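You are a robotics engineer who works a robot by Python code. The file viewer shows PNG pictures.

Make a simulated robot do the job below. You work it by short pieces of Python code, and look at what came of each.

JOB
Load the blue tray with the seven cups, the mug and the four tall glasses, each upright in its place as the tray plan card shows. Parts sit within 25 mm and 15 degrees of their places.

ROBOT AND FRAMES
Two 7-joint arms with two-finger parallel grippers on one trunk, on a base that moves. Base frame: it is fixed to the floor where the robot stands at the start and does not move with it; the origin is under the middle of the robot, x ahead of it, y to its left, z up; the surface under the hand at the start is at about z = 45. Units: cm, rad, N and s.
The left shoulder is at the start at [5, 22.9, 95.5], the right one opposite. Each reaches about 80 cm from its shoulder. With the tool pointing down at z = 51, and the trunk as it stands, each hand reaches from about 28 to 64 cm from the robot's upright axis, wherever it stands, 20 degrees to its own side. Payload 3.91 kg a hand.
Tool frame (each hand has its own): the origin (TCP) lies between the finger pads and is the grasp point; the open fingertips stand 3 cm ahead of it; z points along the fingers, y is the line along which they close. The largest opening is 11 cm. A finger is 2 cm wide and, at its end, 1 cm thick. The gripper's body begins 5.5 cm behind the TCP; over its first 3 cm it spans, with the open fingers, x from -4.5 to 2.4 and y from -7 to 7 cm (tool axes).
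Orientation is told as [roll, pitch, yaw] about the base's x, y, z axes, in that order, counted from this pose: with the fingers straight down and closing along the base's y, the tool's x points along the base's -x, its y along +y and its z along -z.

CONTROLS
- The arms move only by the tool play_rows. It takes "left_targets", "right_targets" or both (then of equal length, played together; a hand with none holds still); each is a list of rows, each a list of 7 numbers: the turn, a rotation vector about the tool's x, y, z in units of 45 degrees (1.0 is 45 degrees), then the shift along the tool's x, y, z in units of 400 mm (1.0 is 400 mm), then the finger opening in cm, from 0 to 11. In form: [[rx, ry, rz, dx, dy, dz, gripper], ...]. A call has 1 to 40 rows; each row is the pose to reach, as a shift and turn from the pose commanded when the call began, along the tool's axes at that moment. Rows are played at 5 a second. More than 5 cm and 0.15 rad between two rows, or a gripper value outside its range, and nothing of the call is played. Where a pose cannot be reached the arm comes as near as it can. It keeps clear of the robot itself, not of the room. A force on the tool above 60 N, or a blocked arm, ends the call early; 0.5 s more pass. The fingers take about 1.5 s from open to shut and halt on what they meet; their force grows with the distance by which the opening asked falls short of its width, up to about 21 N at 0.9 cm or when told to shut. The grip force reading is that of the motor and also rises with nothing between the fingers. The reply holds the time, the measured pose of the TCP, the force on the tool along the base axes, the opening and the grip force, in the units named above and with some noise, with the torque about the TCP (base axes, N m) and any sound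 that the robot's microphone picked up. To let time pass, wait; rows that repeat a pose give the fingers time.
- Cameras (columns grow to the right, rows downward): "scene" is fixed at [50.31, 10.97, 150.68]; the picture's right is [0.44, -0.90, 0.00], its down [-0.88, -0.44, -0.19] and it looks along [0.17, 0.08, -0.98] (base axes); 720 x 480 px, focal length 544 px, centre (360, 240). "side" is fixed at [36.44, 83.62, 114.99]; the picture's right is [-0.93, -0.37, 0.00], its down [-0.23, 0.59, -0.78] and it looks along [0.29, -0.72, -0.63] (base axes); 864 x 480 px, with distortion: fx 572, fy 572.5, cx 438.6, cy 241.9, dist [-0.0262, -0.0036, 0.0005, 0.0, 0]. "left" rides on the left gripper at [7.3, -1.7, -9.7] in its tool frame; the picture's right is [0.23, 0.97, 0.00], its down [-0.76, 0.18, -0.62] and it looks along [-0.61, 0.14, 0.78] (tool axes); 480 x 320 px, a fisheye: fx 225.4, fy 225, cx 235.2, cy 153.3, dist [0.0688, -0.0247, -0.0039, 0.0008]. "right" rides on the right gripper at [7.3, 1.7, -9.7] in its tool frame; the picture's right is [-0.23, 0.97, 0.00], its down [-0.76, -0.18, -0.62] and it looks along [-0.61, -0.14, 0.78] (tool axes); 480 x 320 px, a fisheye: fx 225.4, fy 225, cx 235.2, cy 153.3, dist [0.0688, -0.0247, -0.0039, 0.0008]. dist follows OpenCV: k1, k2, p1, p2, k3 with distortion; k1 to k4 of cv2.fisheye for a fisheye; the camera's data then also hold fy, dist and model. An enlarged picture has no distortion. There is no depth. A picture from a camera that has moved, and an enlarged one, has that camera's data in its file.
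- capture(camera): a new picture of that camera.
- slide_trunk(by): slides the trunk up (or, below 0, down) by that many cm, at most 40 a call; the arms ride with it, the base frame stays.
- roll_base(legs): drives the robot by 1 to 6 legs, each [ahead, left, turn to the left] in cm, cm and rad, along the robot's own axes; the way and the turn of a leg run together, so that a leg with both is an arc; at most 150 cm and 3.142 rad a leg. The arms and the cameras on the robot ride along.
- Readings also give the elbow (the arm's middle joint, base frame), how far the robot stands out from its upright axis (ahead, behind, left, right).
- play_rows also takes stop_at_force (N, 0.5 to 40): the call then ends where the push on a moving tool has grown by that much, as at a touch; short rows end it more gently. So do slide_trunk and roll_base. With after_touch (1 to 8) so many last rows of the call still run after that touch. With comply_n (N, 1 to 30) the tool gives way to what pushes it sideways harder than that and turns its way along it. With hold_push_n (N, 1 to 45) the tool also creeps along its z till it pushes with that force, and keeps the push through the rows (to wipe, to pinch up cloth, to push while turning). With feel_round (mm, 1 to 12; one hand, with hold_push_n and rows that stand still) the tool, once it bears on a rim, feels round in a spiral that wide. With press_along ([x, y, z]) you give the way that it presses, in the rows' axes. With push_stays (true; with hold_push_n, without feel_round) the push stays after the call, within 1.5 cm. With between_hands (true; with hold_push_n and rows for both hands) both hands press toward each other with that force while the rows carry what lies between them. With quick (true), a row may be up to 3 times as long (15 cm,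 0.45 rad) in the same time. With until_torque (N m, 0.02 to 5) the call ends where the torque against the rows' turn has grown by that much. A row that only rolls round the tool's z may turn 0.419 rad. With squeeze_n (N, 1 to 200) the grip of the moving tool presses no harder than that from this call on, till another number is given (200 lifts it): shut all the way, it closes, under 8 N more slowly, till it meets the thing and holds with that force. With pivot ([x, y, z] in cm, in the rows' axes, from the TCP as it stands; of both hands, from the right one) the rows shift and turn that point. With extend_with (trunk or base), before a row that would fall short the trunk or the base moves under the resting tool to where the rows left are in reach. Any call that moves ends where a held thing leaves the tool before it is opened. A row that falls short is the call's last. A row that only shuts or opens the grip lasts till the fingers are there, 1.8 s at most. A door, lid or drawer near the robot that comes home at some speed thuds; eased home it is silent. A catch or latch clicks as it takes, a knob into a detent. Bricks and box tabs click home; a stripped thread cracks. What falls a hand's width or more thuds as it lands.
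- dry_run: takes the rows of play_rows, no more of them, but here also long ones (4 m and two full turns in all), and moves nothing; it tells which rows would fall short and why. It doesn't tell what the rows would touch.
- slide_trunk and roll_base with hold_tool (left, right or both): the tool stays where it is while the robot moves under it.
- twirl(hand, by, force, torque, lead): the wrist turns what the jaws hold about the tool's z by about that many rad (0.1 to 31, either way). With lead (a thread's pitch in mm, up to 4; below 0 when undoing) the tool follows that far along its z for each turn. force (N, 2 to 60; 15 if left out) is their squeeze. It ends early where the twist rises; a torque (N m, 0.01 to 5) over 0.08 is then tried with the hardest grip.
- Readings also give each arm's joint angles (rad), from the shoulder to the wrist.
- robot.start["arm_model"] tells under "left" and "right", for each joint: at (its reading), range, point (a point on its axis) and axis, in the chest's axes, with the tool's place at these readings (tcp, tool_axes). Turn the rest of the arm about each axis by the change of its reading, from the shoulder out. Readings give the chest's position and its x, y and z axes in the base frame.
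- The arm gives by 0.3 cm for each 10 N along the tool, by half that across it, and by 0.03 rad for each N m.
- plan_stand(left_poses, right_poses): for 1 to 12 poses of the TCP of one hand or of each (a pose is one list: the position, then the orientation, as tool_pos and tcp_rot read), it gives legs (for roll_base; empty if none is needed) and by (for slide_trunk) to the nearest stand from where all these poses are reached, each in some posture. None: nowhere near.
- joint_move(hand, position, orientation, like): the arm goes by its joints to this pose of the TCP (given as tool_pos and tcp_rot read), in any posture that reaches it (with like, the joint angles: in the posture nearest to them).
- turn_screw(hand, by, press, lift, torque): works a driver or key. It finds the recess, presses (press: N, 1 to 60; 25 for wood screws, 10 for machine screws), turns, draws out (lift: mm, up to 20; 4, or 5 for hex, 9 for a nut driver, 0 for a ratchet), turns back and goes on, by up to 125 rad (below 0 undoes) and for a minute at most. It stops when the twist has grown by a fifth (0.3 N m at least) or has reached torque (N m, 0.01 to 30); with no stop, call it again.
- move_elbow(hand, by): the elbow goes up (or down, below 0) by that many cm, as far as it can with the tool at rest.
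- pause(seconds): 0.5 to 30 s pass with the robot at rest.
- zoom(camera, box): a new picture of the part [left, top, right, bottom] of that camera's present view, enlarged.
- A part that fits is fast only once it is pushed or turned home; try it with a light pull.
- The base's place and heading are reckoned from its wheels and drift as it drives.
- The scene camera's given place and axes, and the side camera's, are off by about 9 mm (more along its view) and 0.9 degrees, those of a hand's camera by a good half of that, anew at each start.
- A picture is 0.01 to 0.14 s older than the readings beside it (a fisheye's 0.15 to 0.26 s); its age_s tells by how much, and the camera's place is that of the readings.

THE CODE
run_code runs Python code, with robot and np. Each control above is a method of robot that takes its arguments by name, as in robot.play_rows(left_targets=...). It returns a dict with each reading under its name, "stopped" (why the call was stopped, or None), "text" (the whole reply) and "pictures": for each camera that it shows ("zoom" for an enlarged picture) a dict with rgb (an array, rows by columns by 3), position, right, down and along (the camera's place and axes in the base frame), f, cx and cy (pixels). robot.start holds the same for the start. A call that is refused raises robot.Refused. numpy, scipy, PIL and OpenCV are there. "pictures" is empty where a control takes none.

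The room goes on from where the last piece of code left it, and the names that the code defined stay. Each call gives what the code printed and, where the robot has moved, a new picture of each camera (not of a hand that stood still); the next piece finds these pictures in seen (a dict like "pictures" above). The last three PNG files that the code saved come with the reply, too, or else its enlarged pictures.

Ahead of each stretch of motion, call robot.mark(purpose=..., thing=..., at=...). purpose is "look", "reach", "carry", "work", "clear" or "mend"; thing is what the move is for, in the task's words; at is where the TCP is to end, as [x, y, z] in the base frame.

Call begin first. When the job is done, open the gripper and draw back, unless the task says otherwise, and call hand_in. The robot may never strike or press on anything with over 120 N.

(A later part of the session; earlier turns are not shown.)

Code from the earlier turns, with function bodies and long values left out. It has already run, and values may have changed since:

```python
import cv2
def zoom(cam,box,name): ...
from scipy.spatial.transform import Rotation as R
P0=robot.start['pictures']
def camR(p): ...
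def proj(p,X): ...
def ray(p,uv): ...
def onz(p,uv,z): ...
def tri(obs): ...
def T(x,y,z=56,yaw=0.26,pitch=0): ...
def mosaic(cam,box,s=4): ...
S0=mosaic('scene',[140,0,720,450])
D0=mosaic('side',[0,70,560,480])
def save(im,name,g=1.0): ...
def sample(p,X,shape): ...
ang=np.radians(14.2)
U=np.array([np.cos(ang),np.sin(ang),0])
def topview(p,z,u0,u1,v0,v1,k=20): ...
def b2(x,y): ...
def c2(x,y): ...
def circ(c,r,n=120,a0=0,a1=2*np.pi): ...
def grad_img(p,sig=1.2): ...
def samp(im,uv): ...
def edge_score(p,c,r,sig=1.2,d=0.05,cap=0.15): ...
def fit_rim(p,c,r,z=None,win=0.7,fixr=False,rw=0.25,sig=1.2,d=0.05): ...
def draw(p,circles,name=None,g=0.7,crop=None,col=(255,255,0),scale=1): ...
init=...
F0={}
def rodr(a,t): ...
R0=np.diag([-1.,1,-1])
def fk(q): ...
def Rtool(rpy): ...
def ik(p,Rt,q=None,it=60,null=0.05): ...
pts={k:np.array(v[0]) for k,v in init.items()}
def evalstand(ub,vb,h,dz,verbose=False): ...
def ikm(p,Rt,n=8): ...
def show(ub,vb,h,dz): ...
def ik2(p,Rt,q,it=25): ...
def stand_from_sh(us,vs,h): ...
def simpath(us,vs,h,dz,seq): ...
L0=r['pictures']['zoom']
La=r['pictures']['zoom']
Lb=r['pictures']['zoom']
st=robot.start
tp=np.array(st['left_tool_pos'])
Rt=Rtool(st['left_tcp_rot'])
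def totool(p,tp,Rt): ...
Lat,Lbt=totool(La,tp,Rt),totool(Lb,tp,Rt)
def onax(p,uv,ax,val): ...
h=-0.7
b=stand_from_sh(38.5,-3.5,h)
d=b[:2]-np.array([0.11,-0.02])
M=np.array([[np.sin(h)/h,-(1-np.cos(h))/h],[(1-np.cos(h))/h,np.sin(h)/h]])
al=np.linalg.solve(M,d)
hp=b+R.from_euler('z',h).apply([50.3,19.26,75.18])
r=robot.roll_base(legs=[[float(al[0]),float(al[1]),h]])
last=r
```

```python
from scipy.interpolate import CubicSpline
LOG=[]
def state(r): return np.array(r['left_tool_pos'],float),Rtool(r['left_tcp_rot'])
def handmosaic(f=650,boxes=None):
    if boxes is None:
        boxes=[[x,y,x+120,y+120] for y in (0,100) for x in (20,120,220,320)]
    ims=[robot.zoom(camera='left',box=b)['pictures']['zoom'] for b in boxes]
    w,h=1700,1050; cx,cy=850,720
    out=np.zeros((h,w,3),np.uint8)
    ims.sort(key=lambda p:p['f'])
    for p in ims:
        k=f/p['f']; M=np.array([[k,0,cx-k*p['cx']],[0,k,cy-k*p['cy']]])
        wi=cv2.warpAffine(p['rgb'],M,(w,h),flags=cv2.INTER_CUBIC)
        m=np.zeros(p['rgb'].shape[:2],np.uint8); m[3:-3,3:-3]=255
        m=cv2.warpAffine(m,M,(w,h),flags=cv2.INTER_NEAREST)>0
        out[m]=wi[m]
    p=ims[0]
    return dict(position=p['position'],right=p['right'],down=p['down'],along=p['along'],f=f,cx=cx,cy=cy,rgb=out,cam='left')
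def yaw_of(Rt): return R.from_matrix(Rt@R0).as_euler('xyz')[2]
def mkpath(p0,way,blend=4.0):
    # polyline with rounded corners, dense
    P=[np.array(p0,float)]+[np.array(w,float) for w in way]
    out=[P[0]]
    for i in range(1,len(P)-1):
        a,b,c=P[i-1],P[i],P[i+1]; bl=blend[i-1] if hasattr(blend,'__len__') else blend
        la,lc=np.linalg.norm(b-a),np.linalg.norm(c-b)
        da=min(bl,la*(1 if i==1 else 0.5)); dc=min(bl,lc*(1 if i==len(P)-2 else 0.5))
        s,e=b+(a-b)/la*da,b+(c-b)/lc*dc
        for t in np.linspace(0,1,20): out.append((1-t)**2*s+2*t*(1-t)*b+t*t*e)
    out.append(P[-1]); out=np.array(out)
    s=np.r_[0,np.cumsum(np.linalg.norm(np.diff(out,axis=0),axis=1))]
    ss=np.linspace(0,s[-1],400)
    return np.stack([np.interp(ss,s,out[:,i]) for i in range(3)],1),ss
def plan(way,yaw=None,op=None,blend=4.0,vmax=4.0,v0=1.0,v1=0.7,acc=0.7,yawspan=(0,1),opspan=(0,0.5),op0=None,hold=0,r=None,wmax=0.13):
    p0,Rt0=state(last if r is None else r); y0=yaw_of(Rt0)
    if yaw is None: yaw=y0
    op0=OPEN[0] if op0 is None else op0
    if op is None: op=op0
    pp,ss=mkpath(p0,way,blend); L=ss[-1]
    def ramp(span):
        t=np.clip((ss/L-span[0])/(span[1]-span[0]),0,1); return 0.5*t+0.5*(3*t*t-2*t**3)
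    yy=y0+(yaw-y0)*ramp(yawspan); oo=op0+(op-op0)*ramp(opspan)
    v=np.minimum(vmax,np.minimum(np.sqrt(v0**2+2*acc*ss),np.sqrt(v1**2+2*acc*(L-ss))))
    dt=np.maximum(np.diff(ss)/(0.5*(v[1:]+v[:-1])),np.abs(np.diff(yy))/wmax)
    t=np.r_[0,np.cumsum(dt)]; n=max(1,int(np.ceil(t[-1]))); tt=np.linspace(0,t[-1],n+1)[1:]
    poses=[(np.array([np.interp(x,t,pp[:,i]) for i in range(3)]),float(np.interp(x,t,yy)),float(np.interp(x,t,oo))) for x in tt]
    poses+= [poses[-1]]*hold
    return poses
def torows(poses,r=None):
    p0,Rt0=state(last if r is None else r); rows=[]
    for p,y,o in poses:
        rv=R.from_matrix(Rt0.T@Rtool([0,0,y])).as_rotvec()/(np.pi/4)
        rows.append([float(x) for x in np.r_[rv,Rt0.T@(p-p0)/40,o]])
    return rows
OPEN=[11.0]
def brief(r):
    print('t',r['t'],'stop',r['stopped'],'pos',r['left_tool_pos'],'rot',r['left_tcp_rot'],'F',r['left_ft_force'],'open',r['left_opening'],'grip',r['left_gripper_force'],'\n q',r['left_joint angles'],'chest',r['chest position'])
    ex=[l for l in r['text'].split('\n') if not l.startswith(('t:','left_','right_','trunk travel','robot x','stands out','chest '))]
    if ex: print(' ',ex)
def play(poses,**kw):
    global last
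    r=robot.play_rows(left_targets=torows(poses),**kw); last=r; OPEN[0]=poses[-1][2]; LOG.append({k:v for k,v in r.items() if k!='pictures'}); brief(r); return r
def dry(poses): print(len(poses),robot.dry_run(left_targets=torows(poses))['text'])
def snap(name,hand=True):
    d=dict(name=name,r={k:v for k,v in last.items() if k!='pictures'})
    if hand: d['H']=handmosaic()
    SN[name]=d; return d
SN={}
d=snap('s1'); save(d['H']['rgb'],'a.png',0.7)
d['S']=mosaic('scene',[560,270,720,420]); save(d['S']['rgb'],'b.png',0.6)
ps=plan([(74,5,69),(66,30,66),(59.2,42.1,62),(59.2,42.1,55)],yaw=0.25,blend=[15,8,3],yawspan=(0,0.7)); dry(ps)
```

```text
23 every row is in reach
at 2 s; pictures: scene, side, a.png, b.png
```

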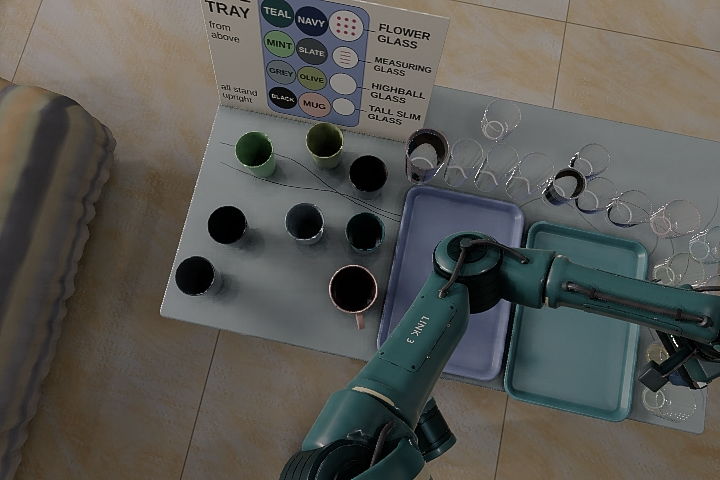

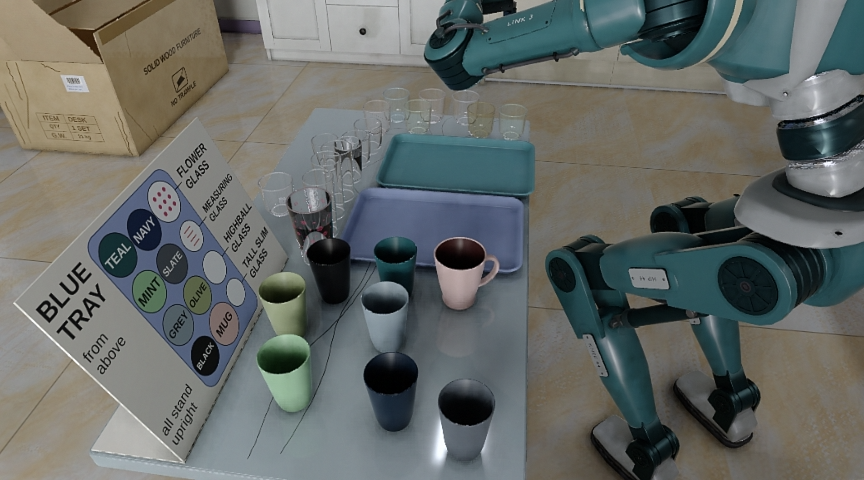

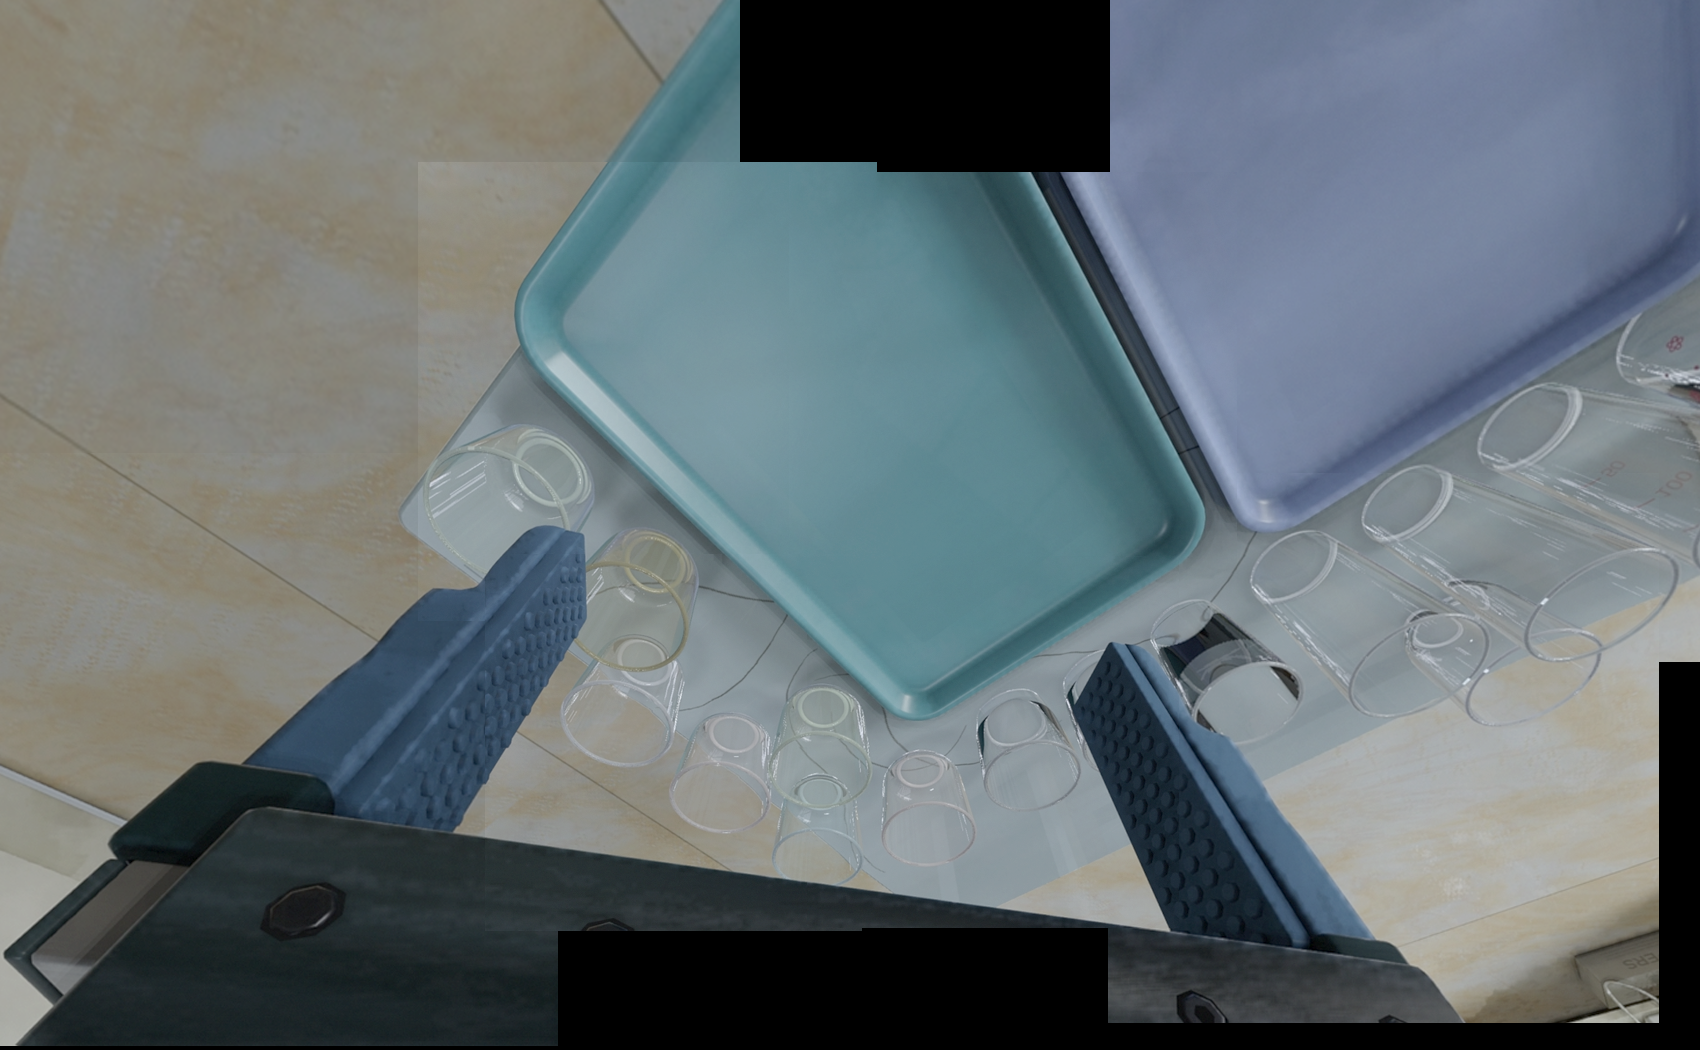

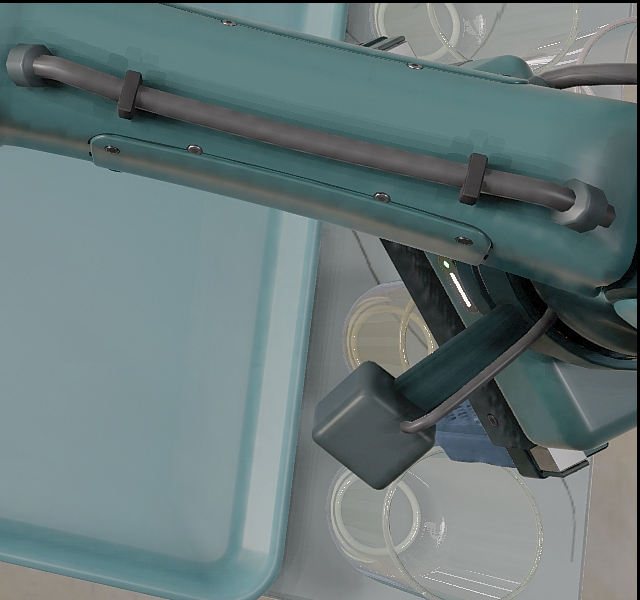

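```python
def dry2(lst):
    poses=[(np.array(p,float),y,11.0) for p,y in lst]
    print(robot.dry_run(left_targets=torows(poses))['text'])
dry2([((80,-10,68),-1.0),(pts['g4']+[0,0,8],-1.3),(pts['g4']+[0,0,0.5],-1.3),(pts['g4']+[0,0,12],-1.3),(pts['NR']+[0,0,10],-0.6),(pts['NR'],-0.6)])
dry2([((74,5,69),0),((66,30,66),0.25),(pts['slate']+[0,0,12],0.25),(pts['slate'],0.25),(pts['mint']+[0,0,12],0.25),(pts['mint'],0.25),(pts['olive']+[0,0,12],0.25),(pts['olive'],0.25)])
dry2([((74,5,69),0),(pts['mug']+[0,0,8],0.25),(pts['mug'],0.25),(pts['mug']+[0,0,4],0.25),(pts['NM']+[0,0,4],0.25),(pts['NM'],0.25),(pts['NM']+[0,0,6],0.25)])
dry2([((74,5,69),0),(pts['black']+[0,0,8],0.25),(pts['black'],0.25),(pts['mug']+[0,0,4],0.25),(pts['NL']+[0,0,4],-0.5),(pts['NL'],-0.5),(pts['NL']+[0,0,5],-0.5)])
```

```text
every row is in reach
every row is in reach
every row is in reach
every row is in reach
at 2 s; pictures: scene, side
```

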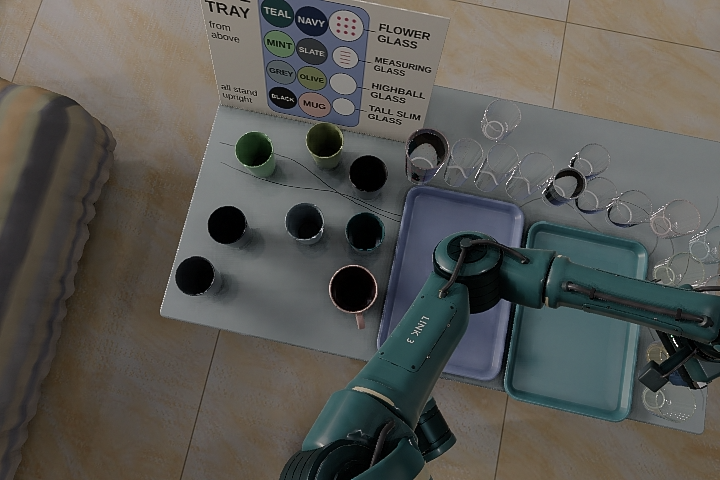

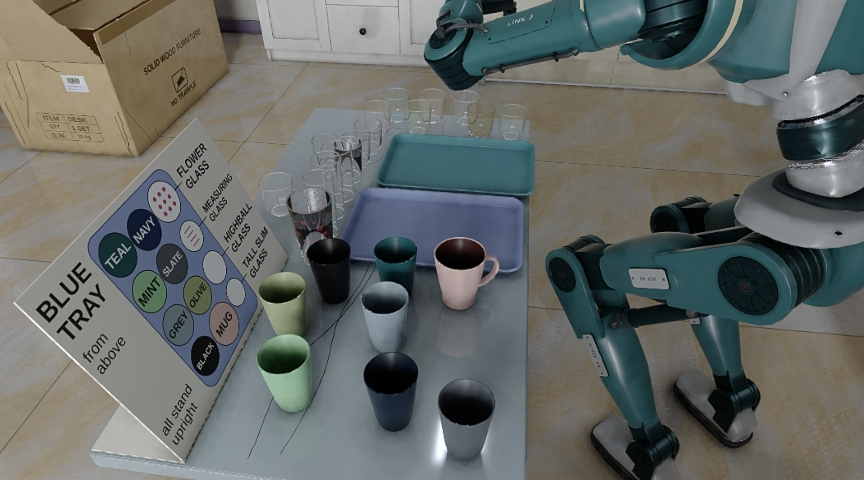

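```python
robot.mark(purpose='reach',thing='navy cup',at=[59.2,42.1,55.0])
play(plan([(74,-6,70),(72.5,10,66.5)],yaw=-0.15,blend=15,v1=1.5,hold=1))
HB=[[x,y,x+120,y+120] for y in (0,100) for x in (20,120,220,320)]+[[180,0,300,120],[180,110,300,230]]
def snap(name,hand=True,side=True,scene=None):
    d=dict(name=name,r={k:v for k,v in last.items() if k!='pictures'})
    if hand: d['H']=handmosaic(boxes=HB)
    tp,_=state(last)
    if side:
        c=proj(P0['side'],tp)[0]; l=int(np.clip(c[0]-72,0,864-144)); t=int(np.clip(c[1]-55,0,480-130))
        d['D']=mosaic('side',[l,t,l+144,t+130],s=5)
    if scene: d['S']=mosaic('scene',scene)
    SN[name]=d; return d
d=snap('s2'); save(d['H']['rgb'],'a.png',0.7); save(d['D']['rgb'],'b.png',0.8)
```

```text
t 5.1 stop None pos [72.76, 10.13, 66.51] rot [-0.004, -0.003, -0.152] F [0.1, -0.6, -0.5] open 11.0 grip 0.1 
 q [0.548, 1.742, -1.012, 1.97, 1.531, -1.091, 0.817] chest [18.79, -7.95, 95.56]
  ["left joints allow a turn about the tool's z of: [3.84, -2.094]"]
at 5 s; pictures: scene, left, side, a.png, b.png
```

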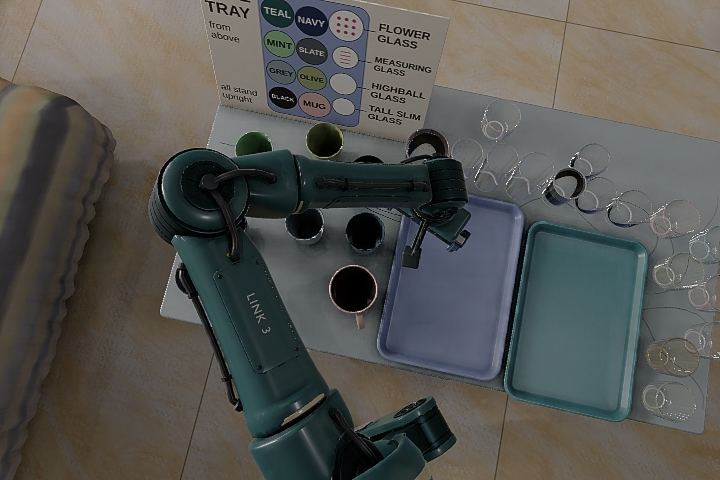

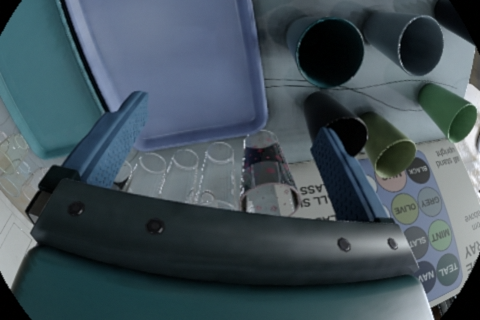

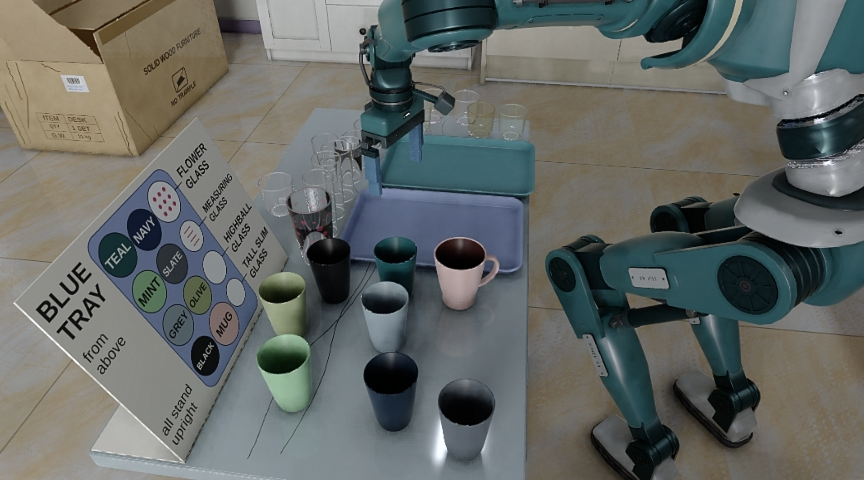

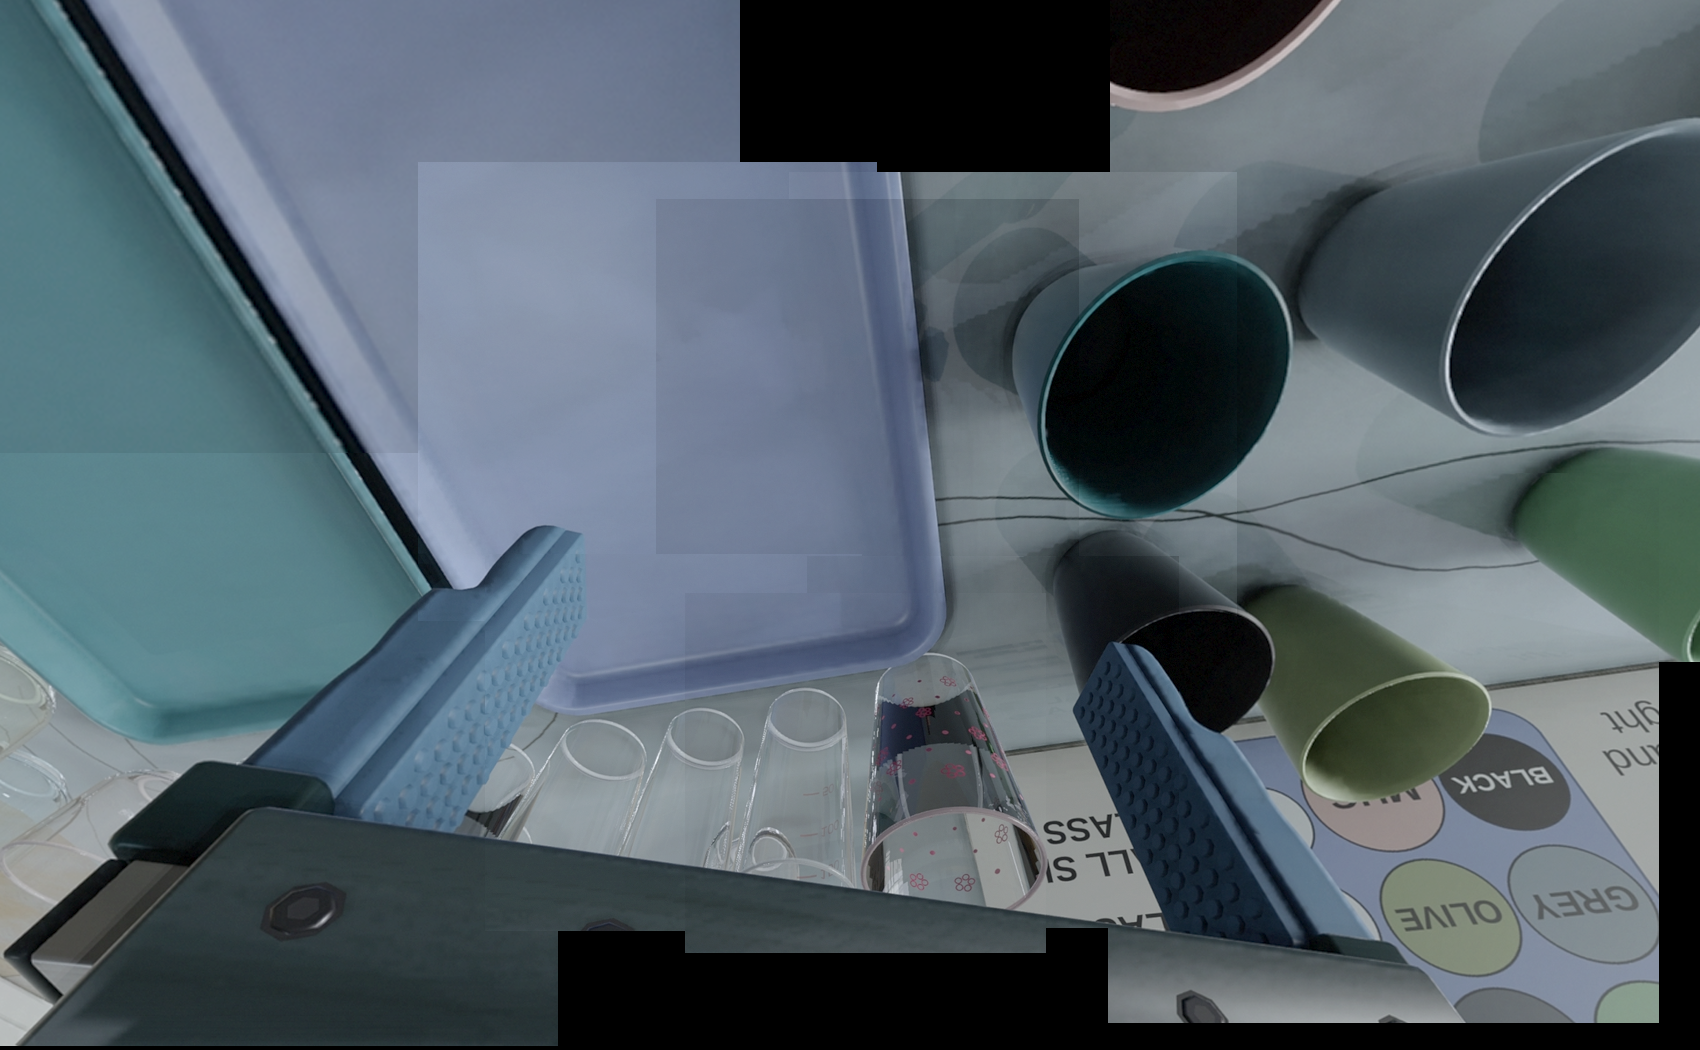

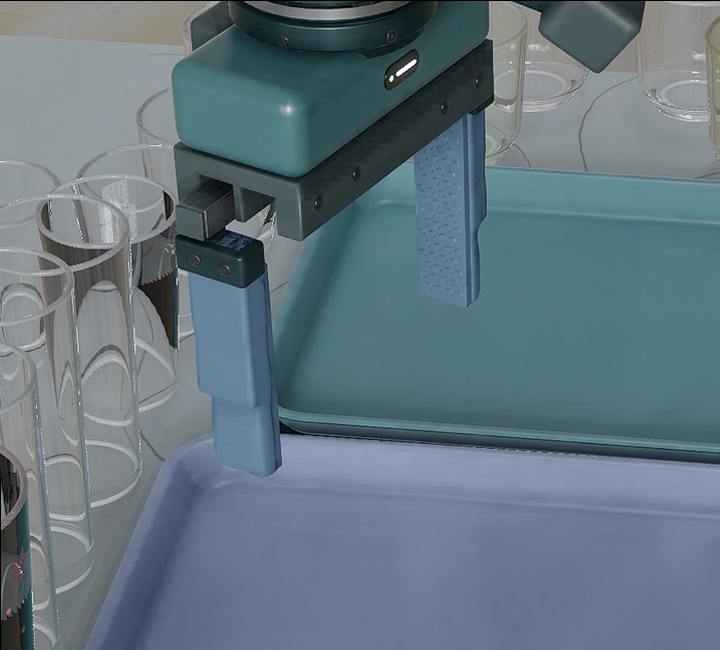

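```python
print(last['text'])
play(plan([(67,32,65),(59.3,42.1,61)],yaw=0.25,blend=12,v0=1.5,hold=2))
d=snap('s3'); save(d['H']['rgb'],'a.png',0.6); save(d['D']['rgb'],'b.png',0.8)
```

```text
t: 5.1
left_tool_pos: [72.76, 10.13, 66.51]
left_tcp_rot: [-0.004, -0.003, -0.152]
left_ft_force: [0.1, -0.6, -0.5]
left_wrist_torque: [0.02, 0.0, 0.0]
left_opening: 11.0
left_gripper_force: 0.1
left_joint angles: [0.548, 1.742, -1.012, 1.97, 1.531, -1.091, 0.817]
left_elbow: [56.12, 31.08, 99.41]
right_tool_pos: [46.17, -57.53, 75.26]
right_tcp_rot: [0.001, 0.001, -0.684]
right_ft_force: [-0.1, 0.0, 0.1]
right_wrist_torque: [0.03, 0.01, 0.01]
right_opening: 11.01
right_gripper_force: 0.0
right_joint angles: [1.065, 0.536, -0.813, 1.494, 1.063, -1.97, 0.686]
right_elbow: [18.16, -56.01, 83.58]
left joints allow a turn about the tool's z of: [3.84, -2.094]
trunk travel left (down, up): [-17.5, 32.8]
robot x, y, heading: [19.2, -7.93, -0.676]
stands out: [57.2, 29.5, 59.5, 45.0]
chest position: [18.79, -7.95, 95.56]
chest axes: [[0.7744, -0.6327, 0.0], [0.6327, 0.7744, -0.0001], [0.0001, 0.0, 1.0]]
t 8.0 stop None pos [59.0, 41.94, 61.18] rot [0.002, 0.005, 0.249] F [0.1, -0.6, 0.1] open 11.0 grip 0.0 
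 q [0.888, 2.185, -2.068, 1.649, 2.161, -0.559, -0.045] chest [18.79, -7.96, 95.52]
  ["left joints allow a turn about the tool's z of: [3.142, -3.491]"]
at 8 s; pictures: scene, left, side, a.png, b.png
```

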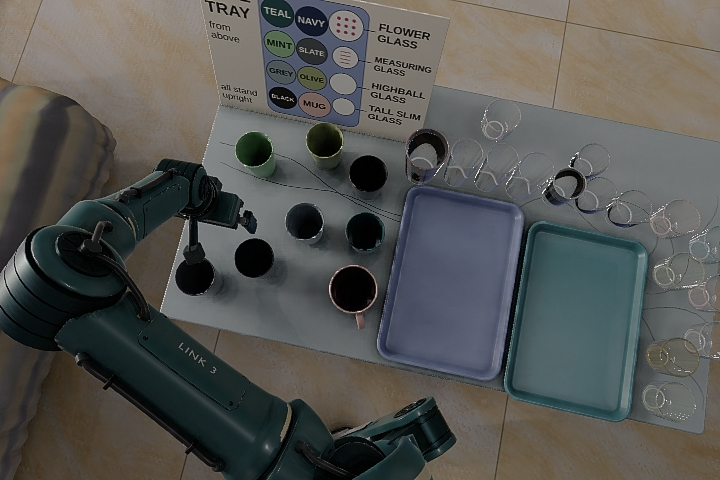

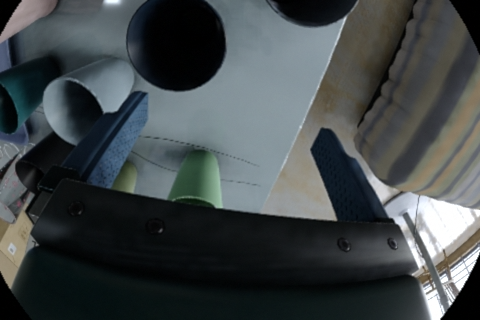

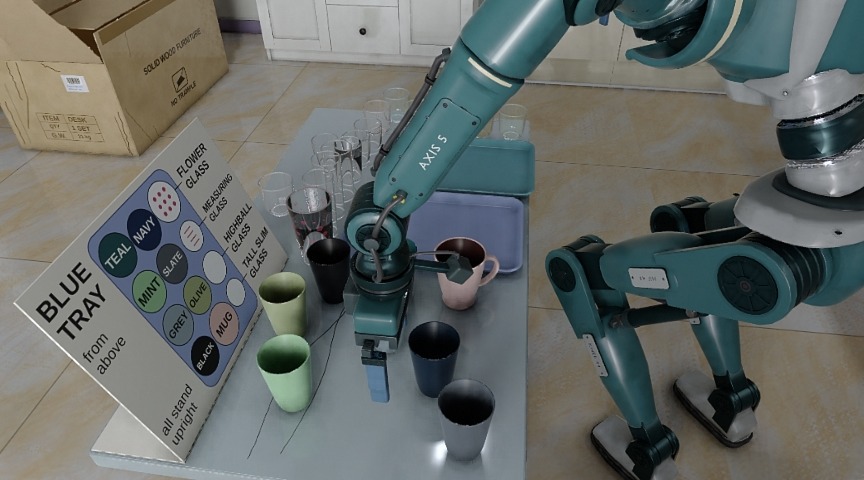

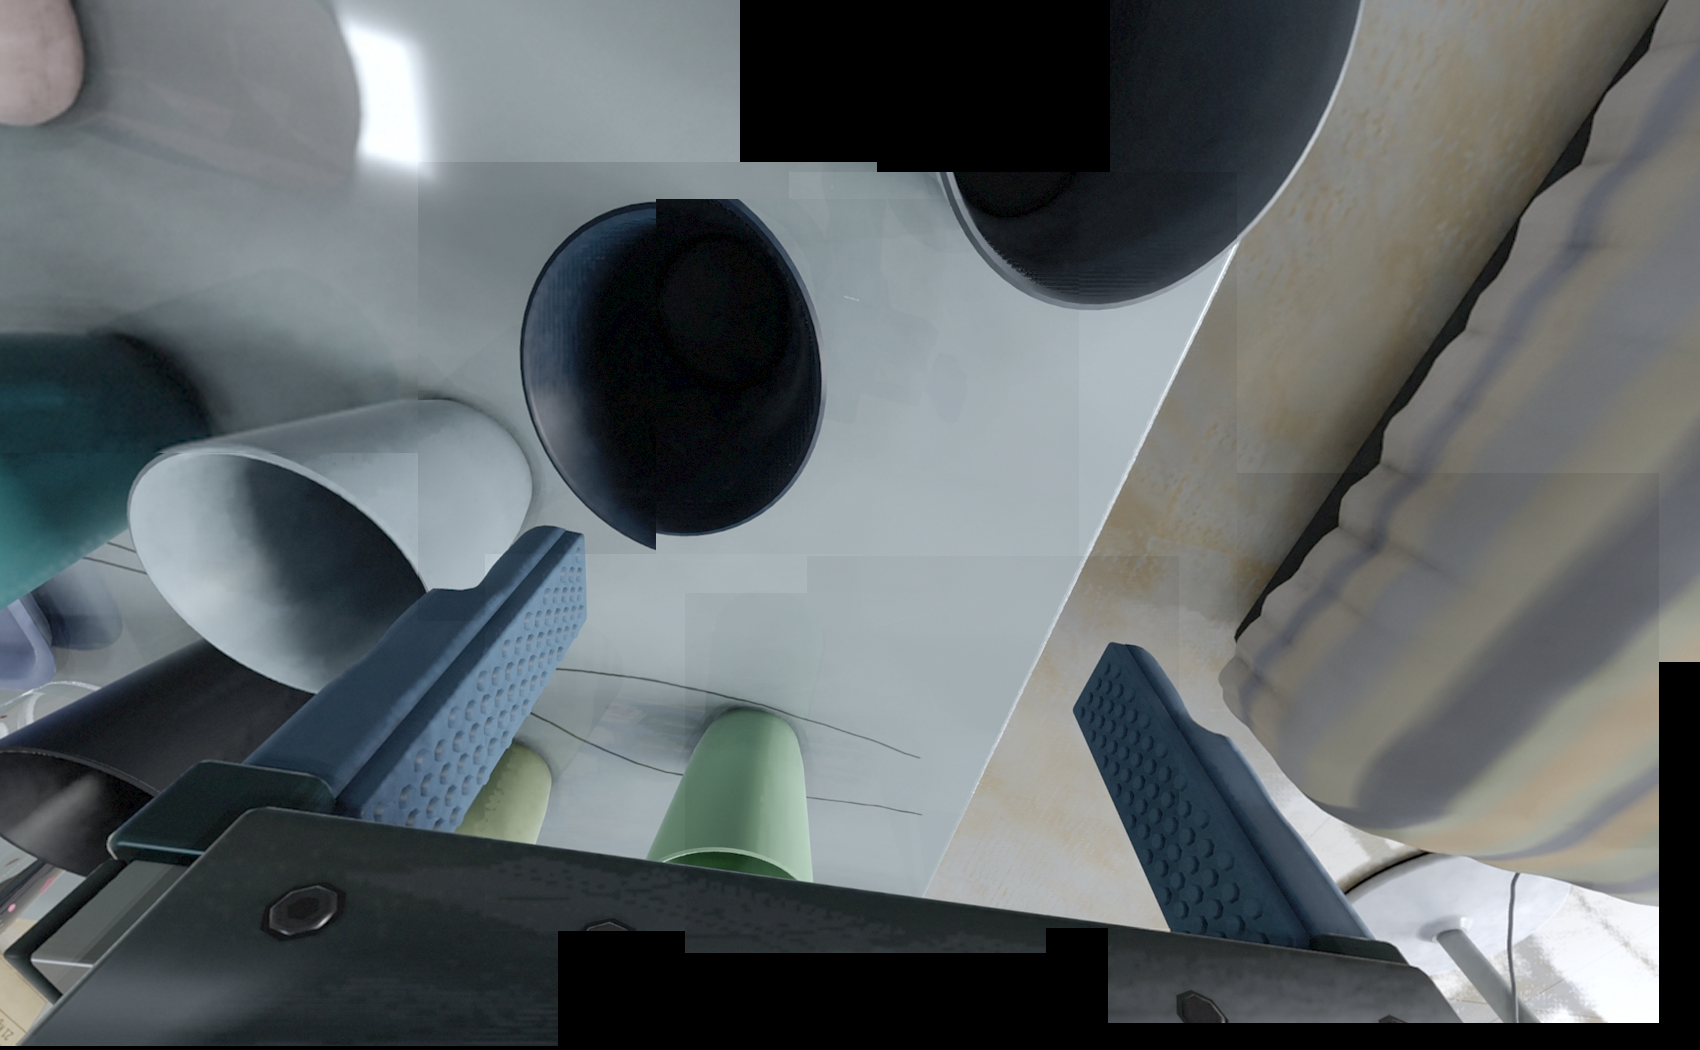

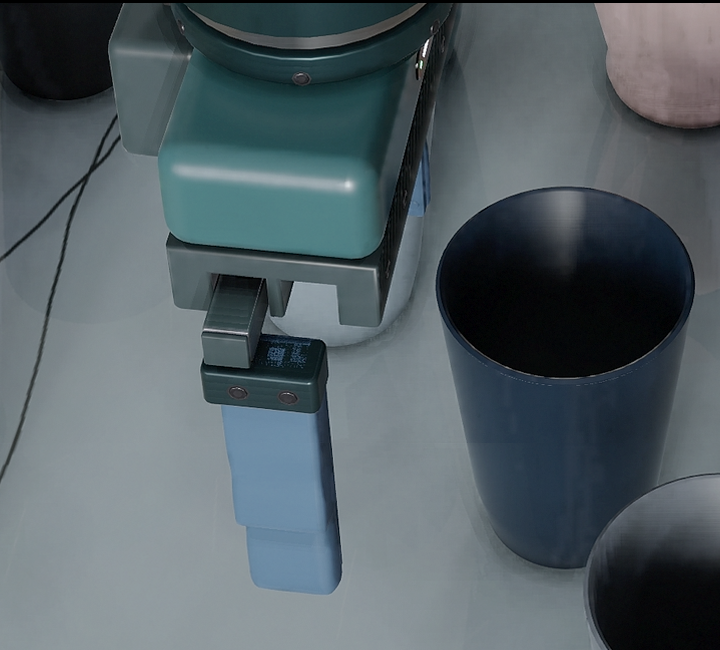

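```python
r=robot.capture(camera='scene'); print(r['text'])
d=snap('s3b',scene=[150,110,400,330]); save(d['H']['rgb'],'a.png',0.6); save(d['S']['rgb'],'b.png',0.6)
d['D']=mosaic('side',[240,220,520,480]); save(d['D']['rgb'],'c.png',0.8)
```

```text
taken
at 8 s; pictures: a.png, b.png, c.png
```

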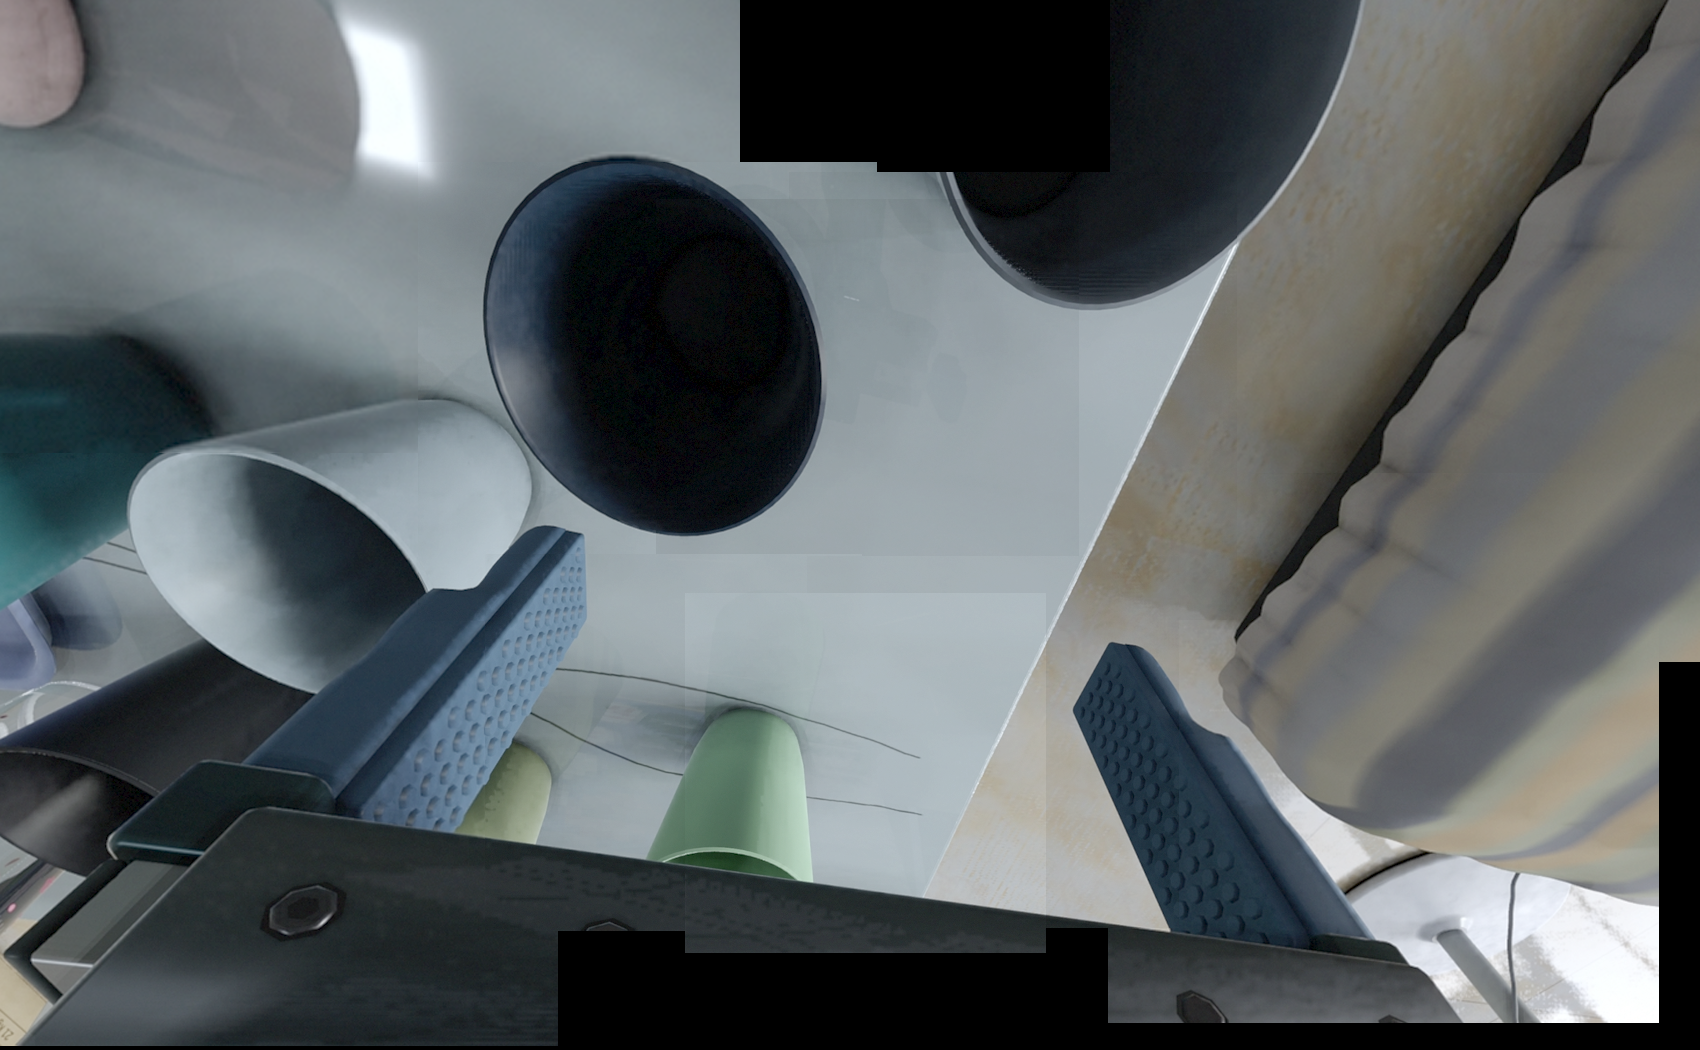

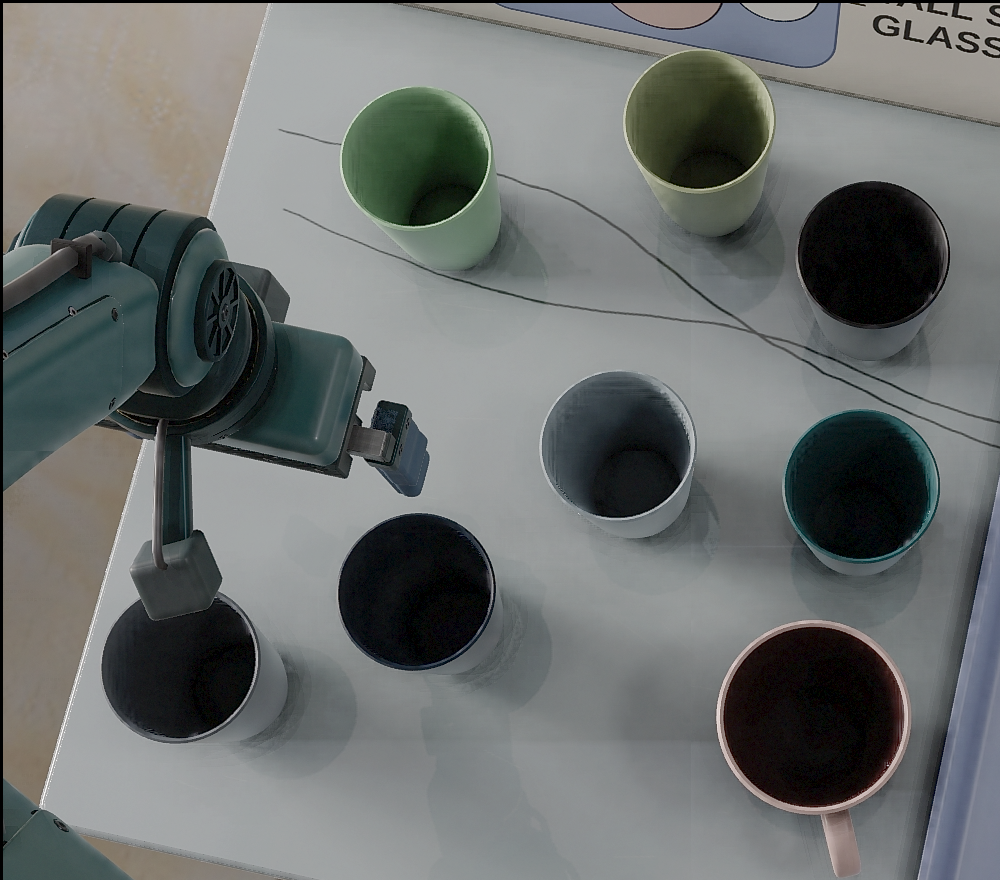

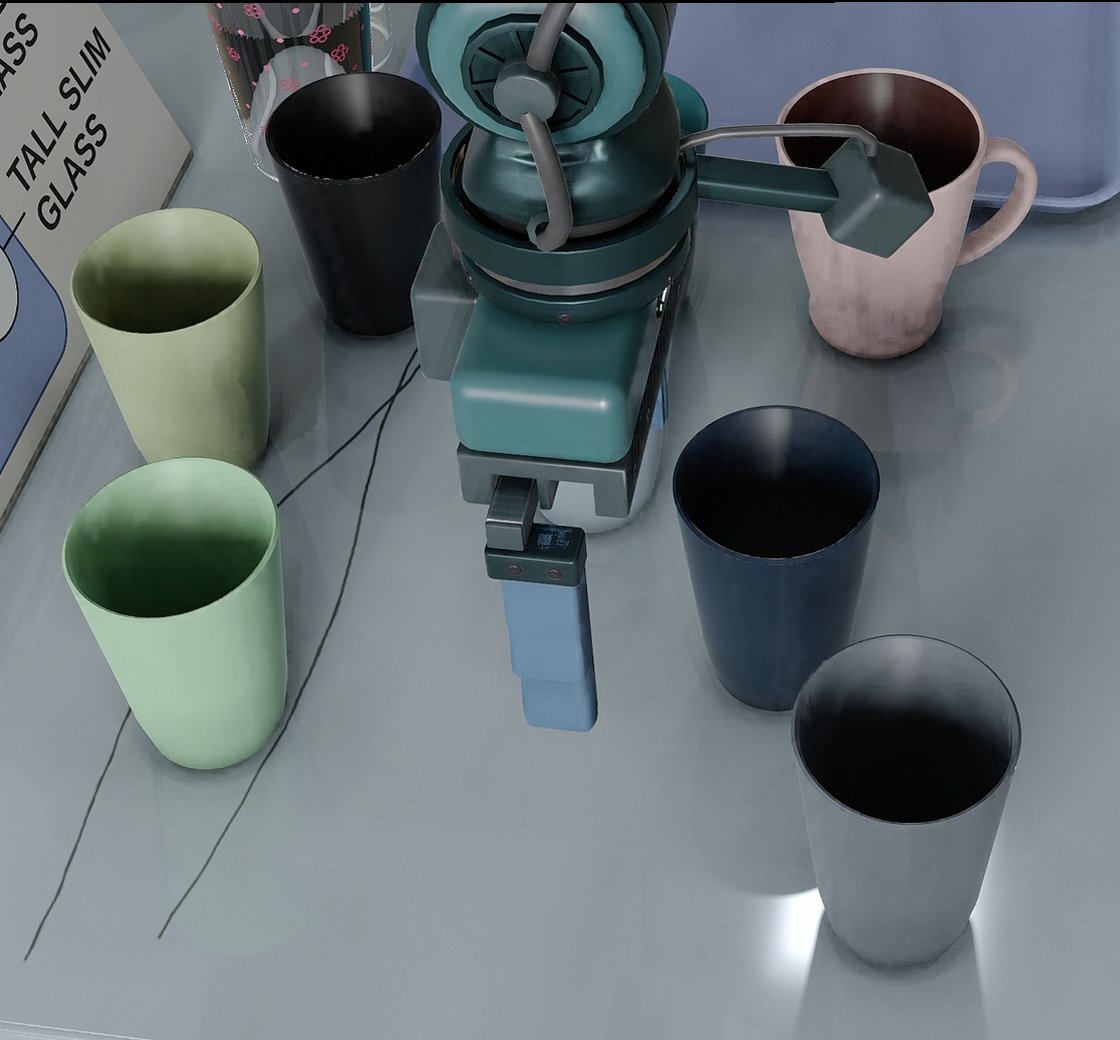

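```python
def unwrap(p,c,r0,r1,n=360,k=100):
    a=np.linspace(0,2*np.pi,n,endpoint=False); rr=np.arange(r0,r1,1/k)
    X=np.array(c)+np.stack([rr[:,None]*np.cos(a),rr[:,None]*np.sin(a),0*rr[:,None]*a],-1)
    return sample(p,X,X.shape[:2])
ims=[]
for k in ('mint','grey','teal','slate','mug','flower','g3','g4'):
    c,r,_=F0[k][0]; rr=init[k][1]
    ims.append(np.hstack([unwrap(S0,c,rr-0.6,rr+0.6,n=540),unwrap(D0,F0[k][1][0],rr-0.6,rr+0.6,n=540)]))
save(np.vstack(ims),'a.png',0.6)
def crop(p,x,y,w=40,s=6):
    im=p['rgb'][int(y-w):int(y+w),int(x-w):int(x+w)]
    return cv2.resize(im,None,fx=s,fy=s,interpolation=cv2.INTER_CUBIC)
save(np.vstack([np.hstack([crop(SN['s2']['D'],450,290),crop(SN['s2']['D'],250,460),crop(SN['s3b']['S'],410,470)]),np.hstack([crop(SN['s3b']['H'],575,560),crop(SN['s3b']['H'],1100,680),crop(SN['s3b']['D'],560,710)])]),'b.png',0.6)
```

```text
at 8 s; pictures: a.png, b.png
```

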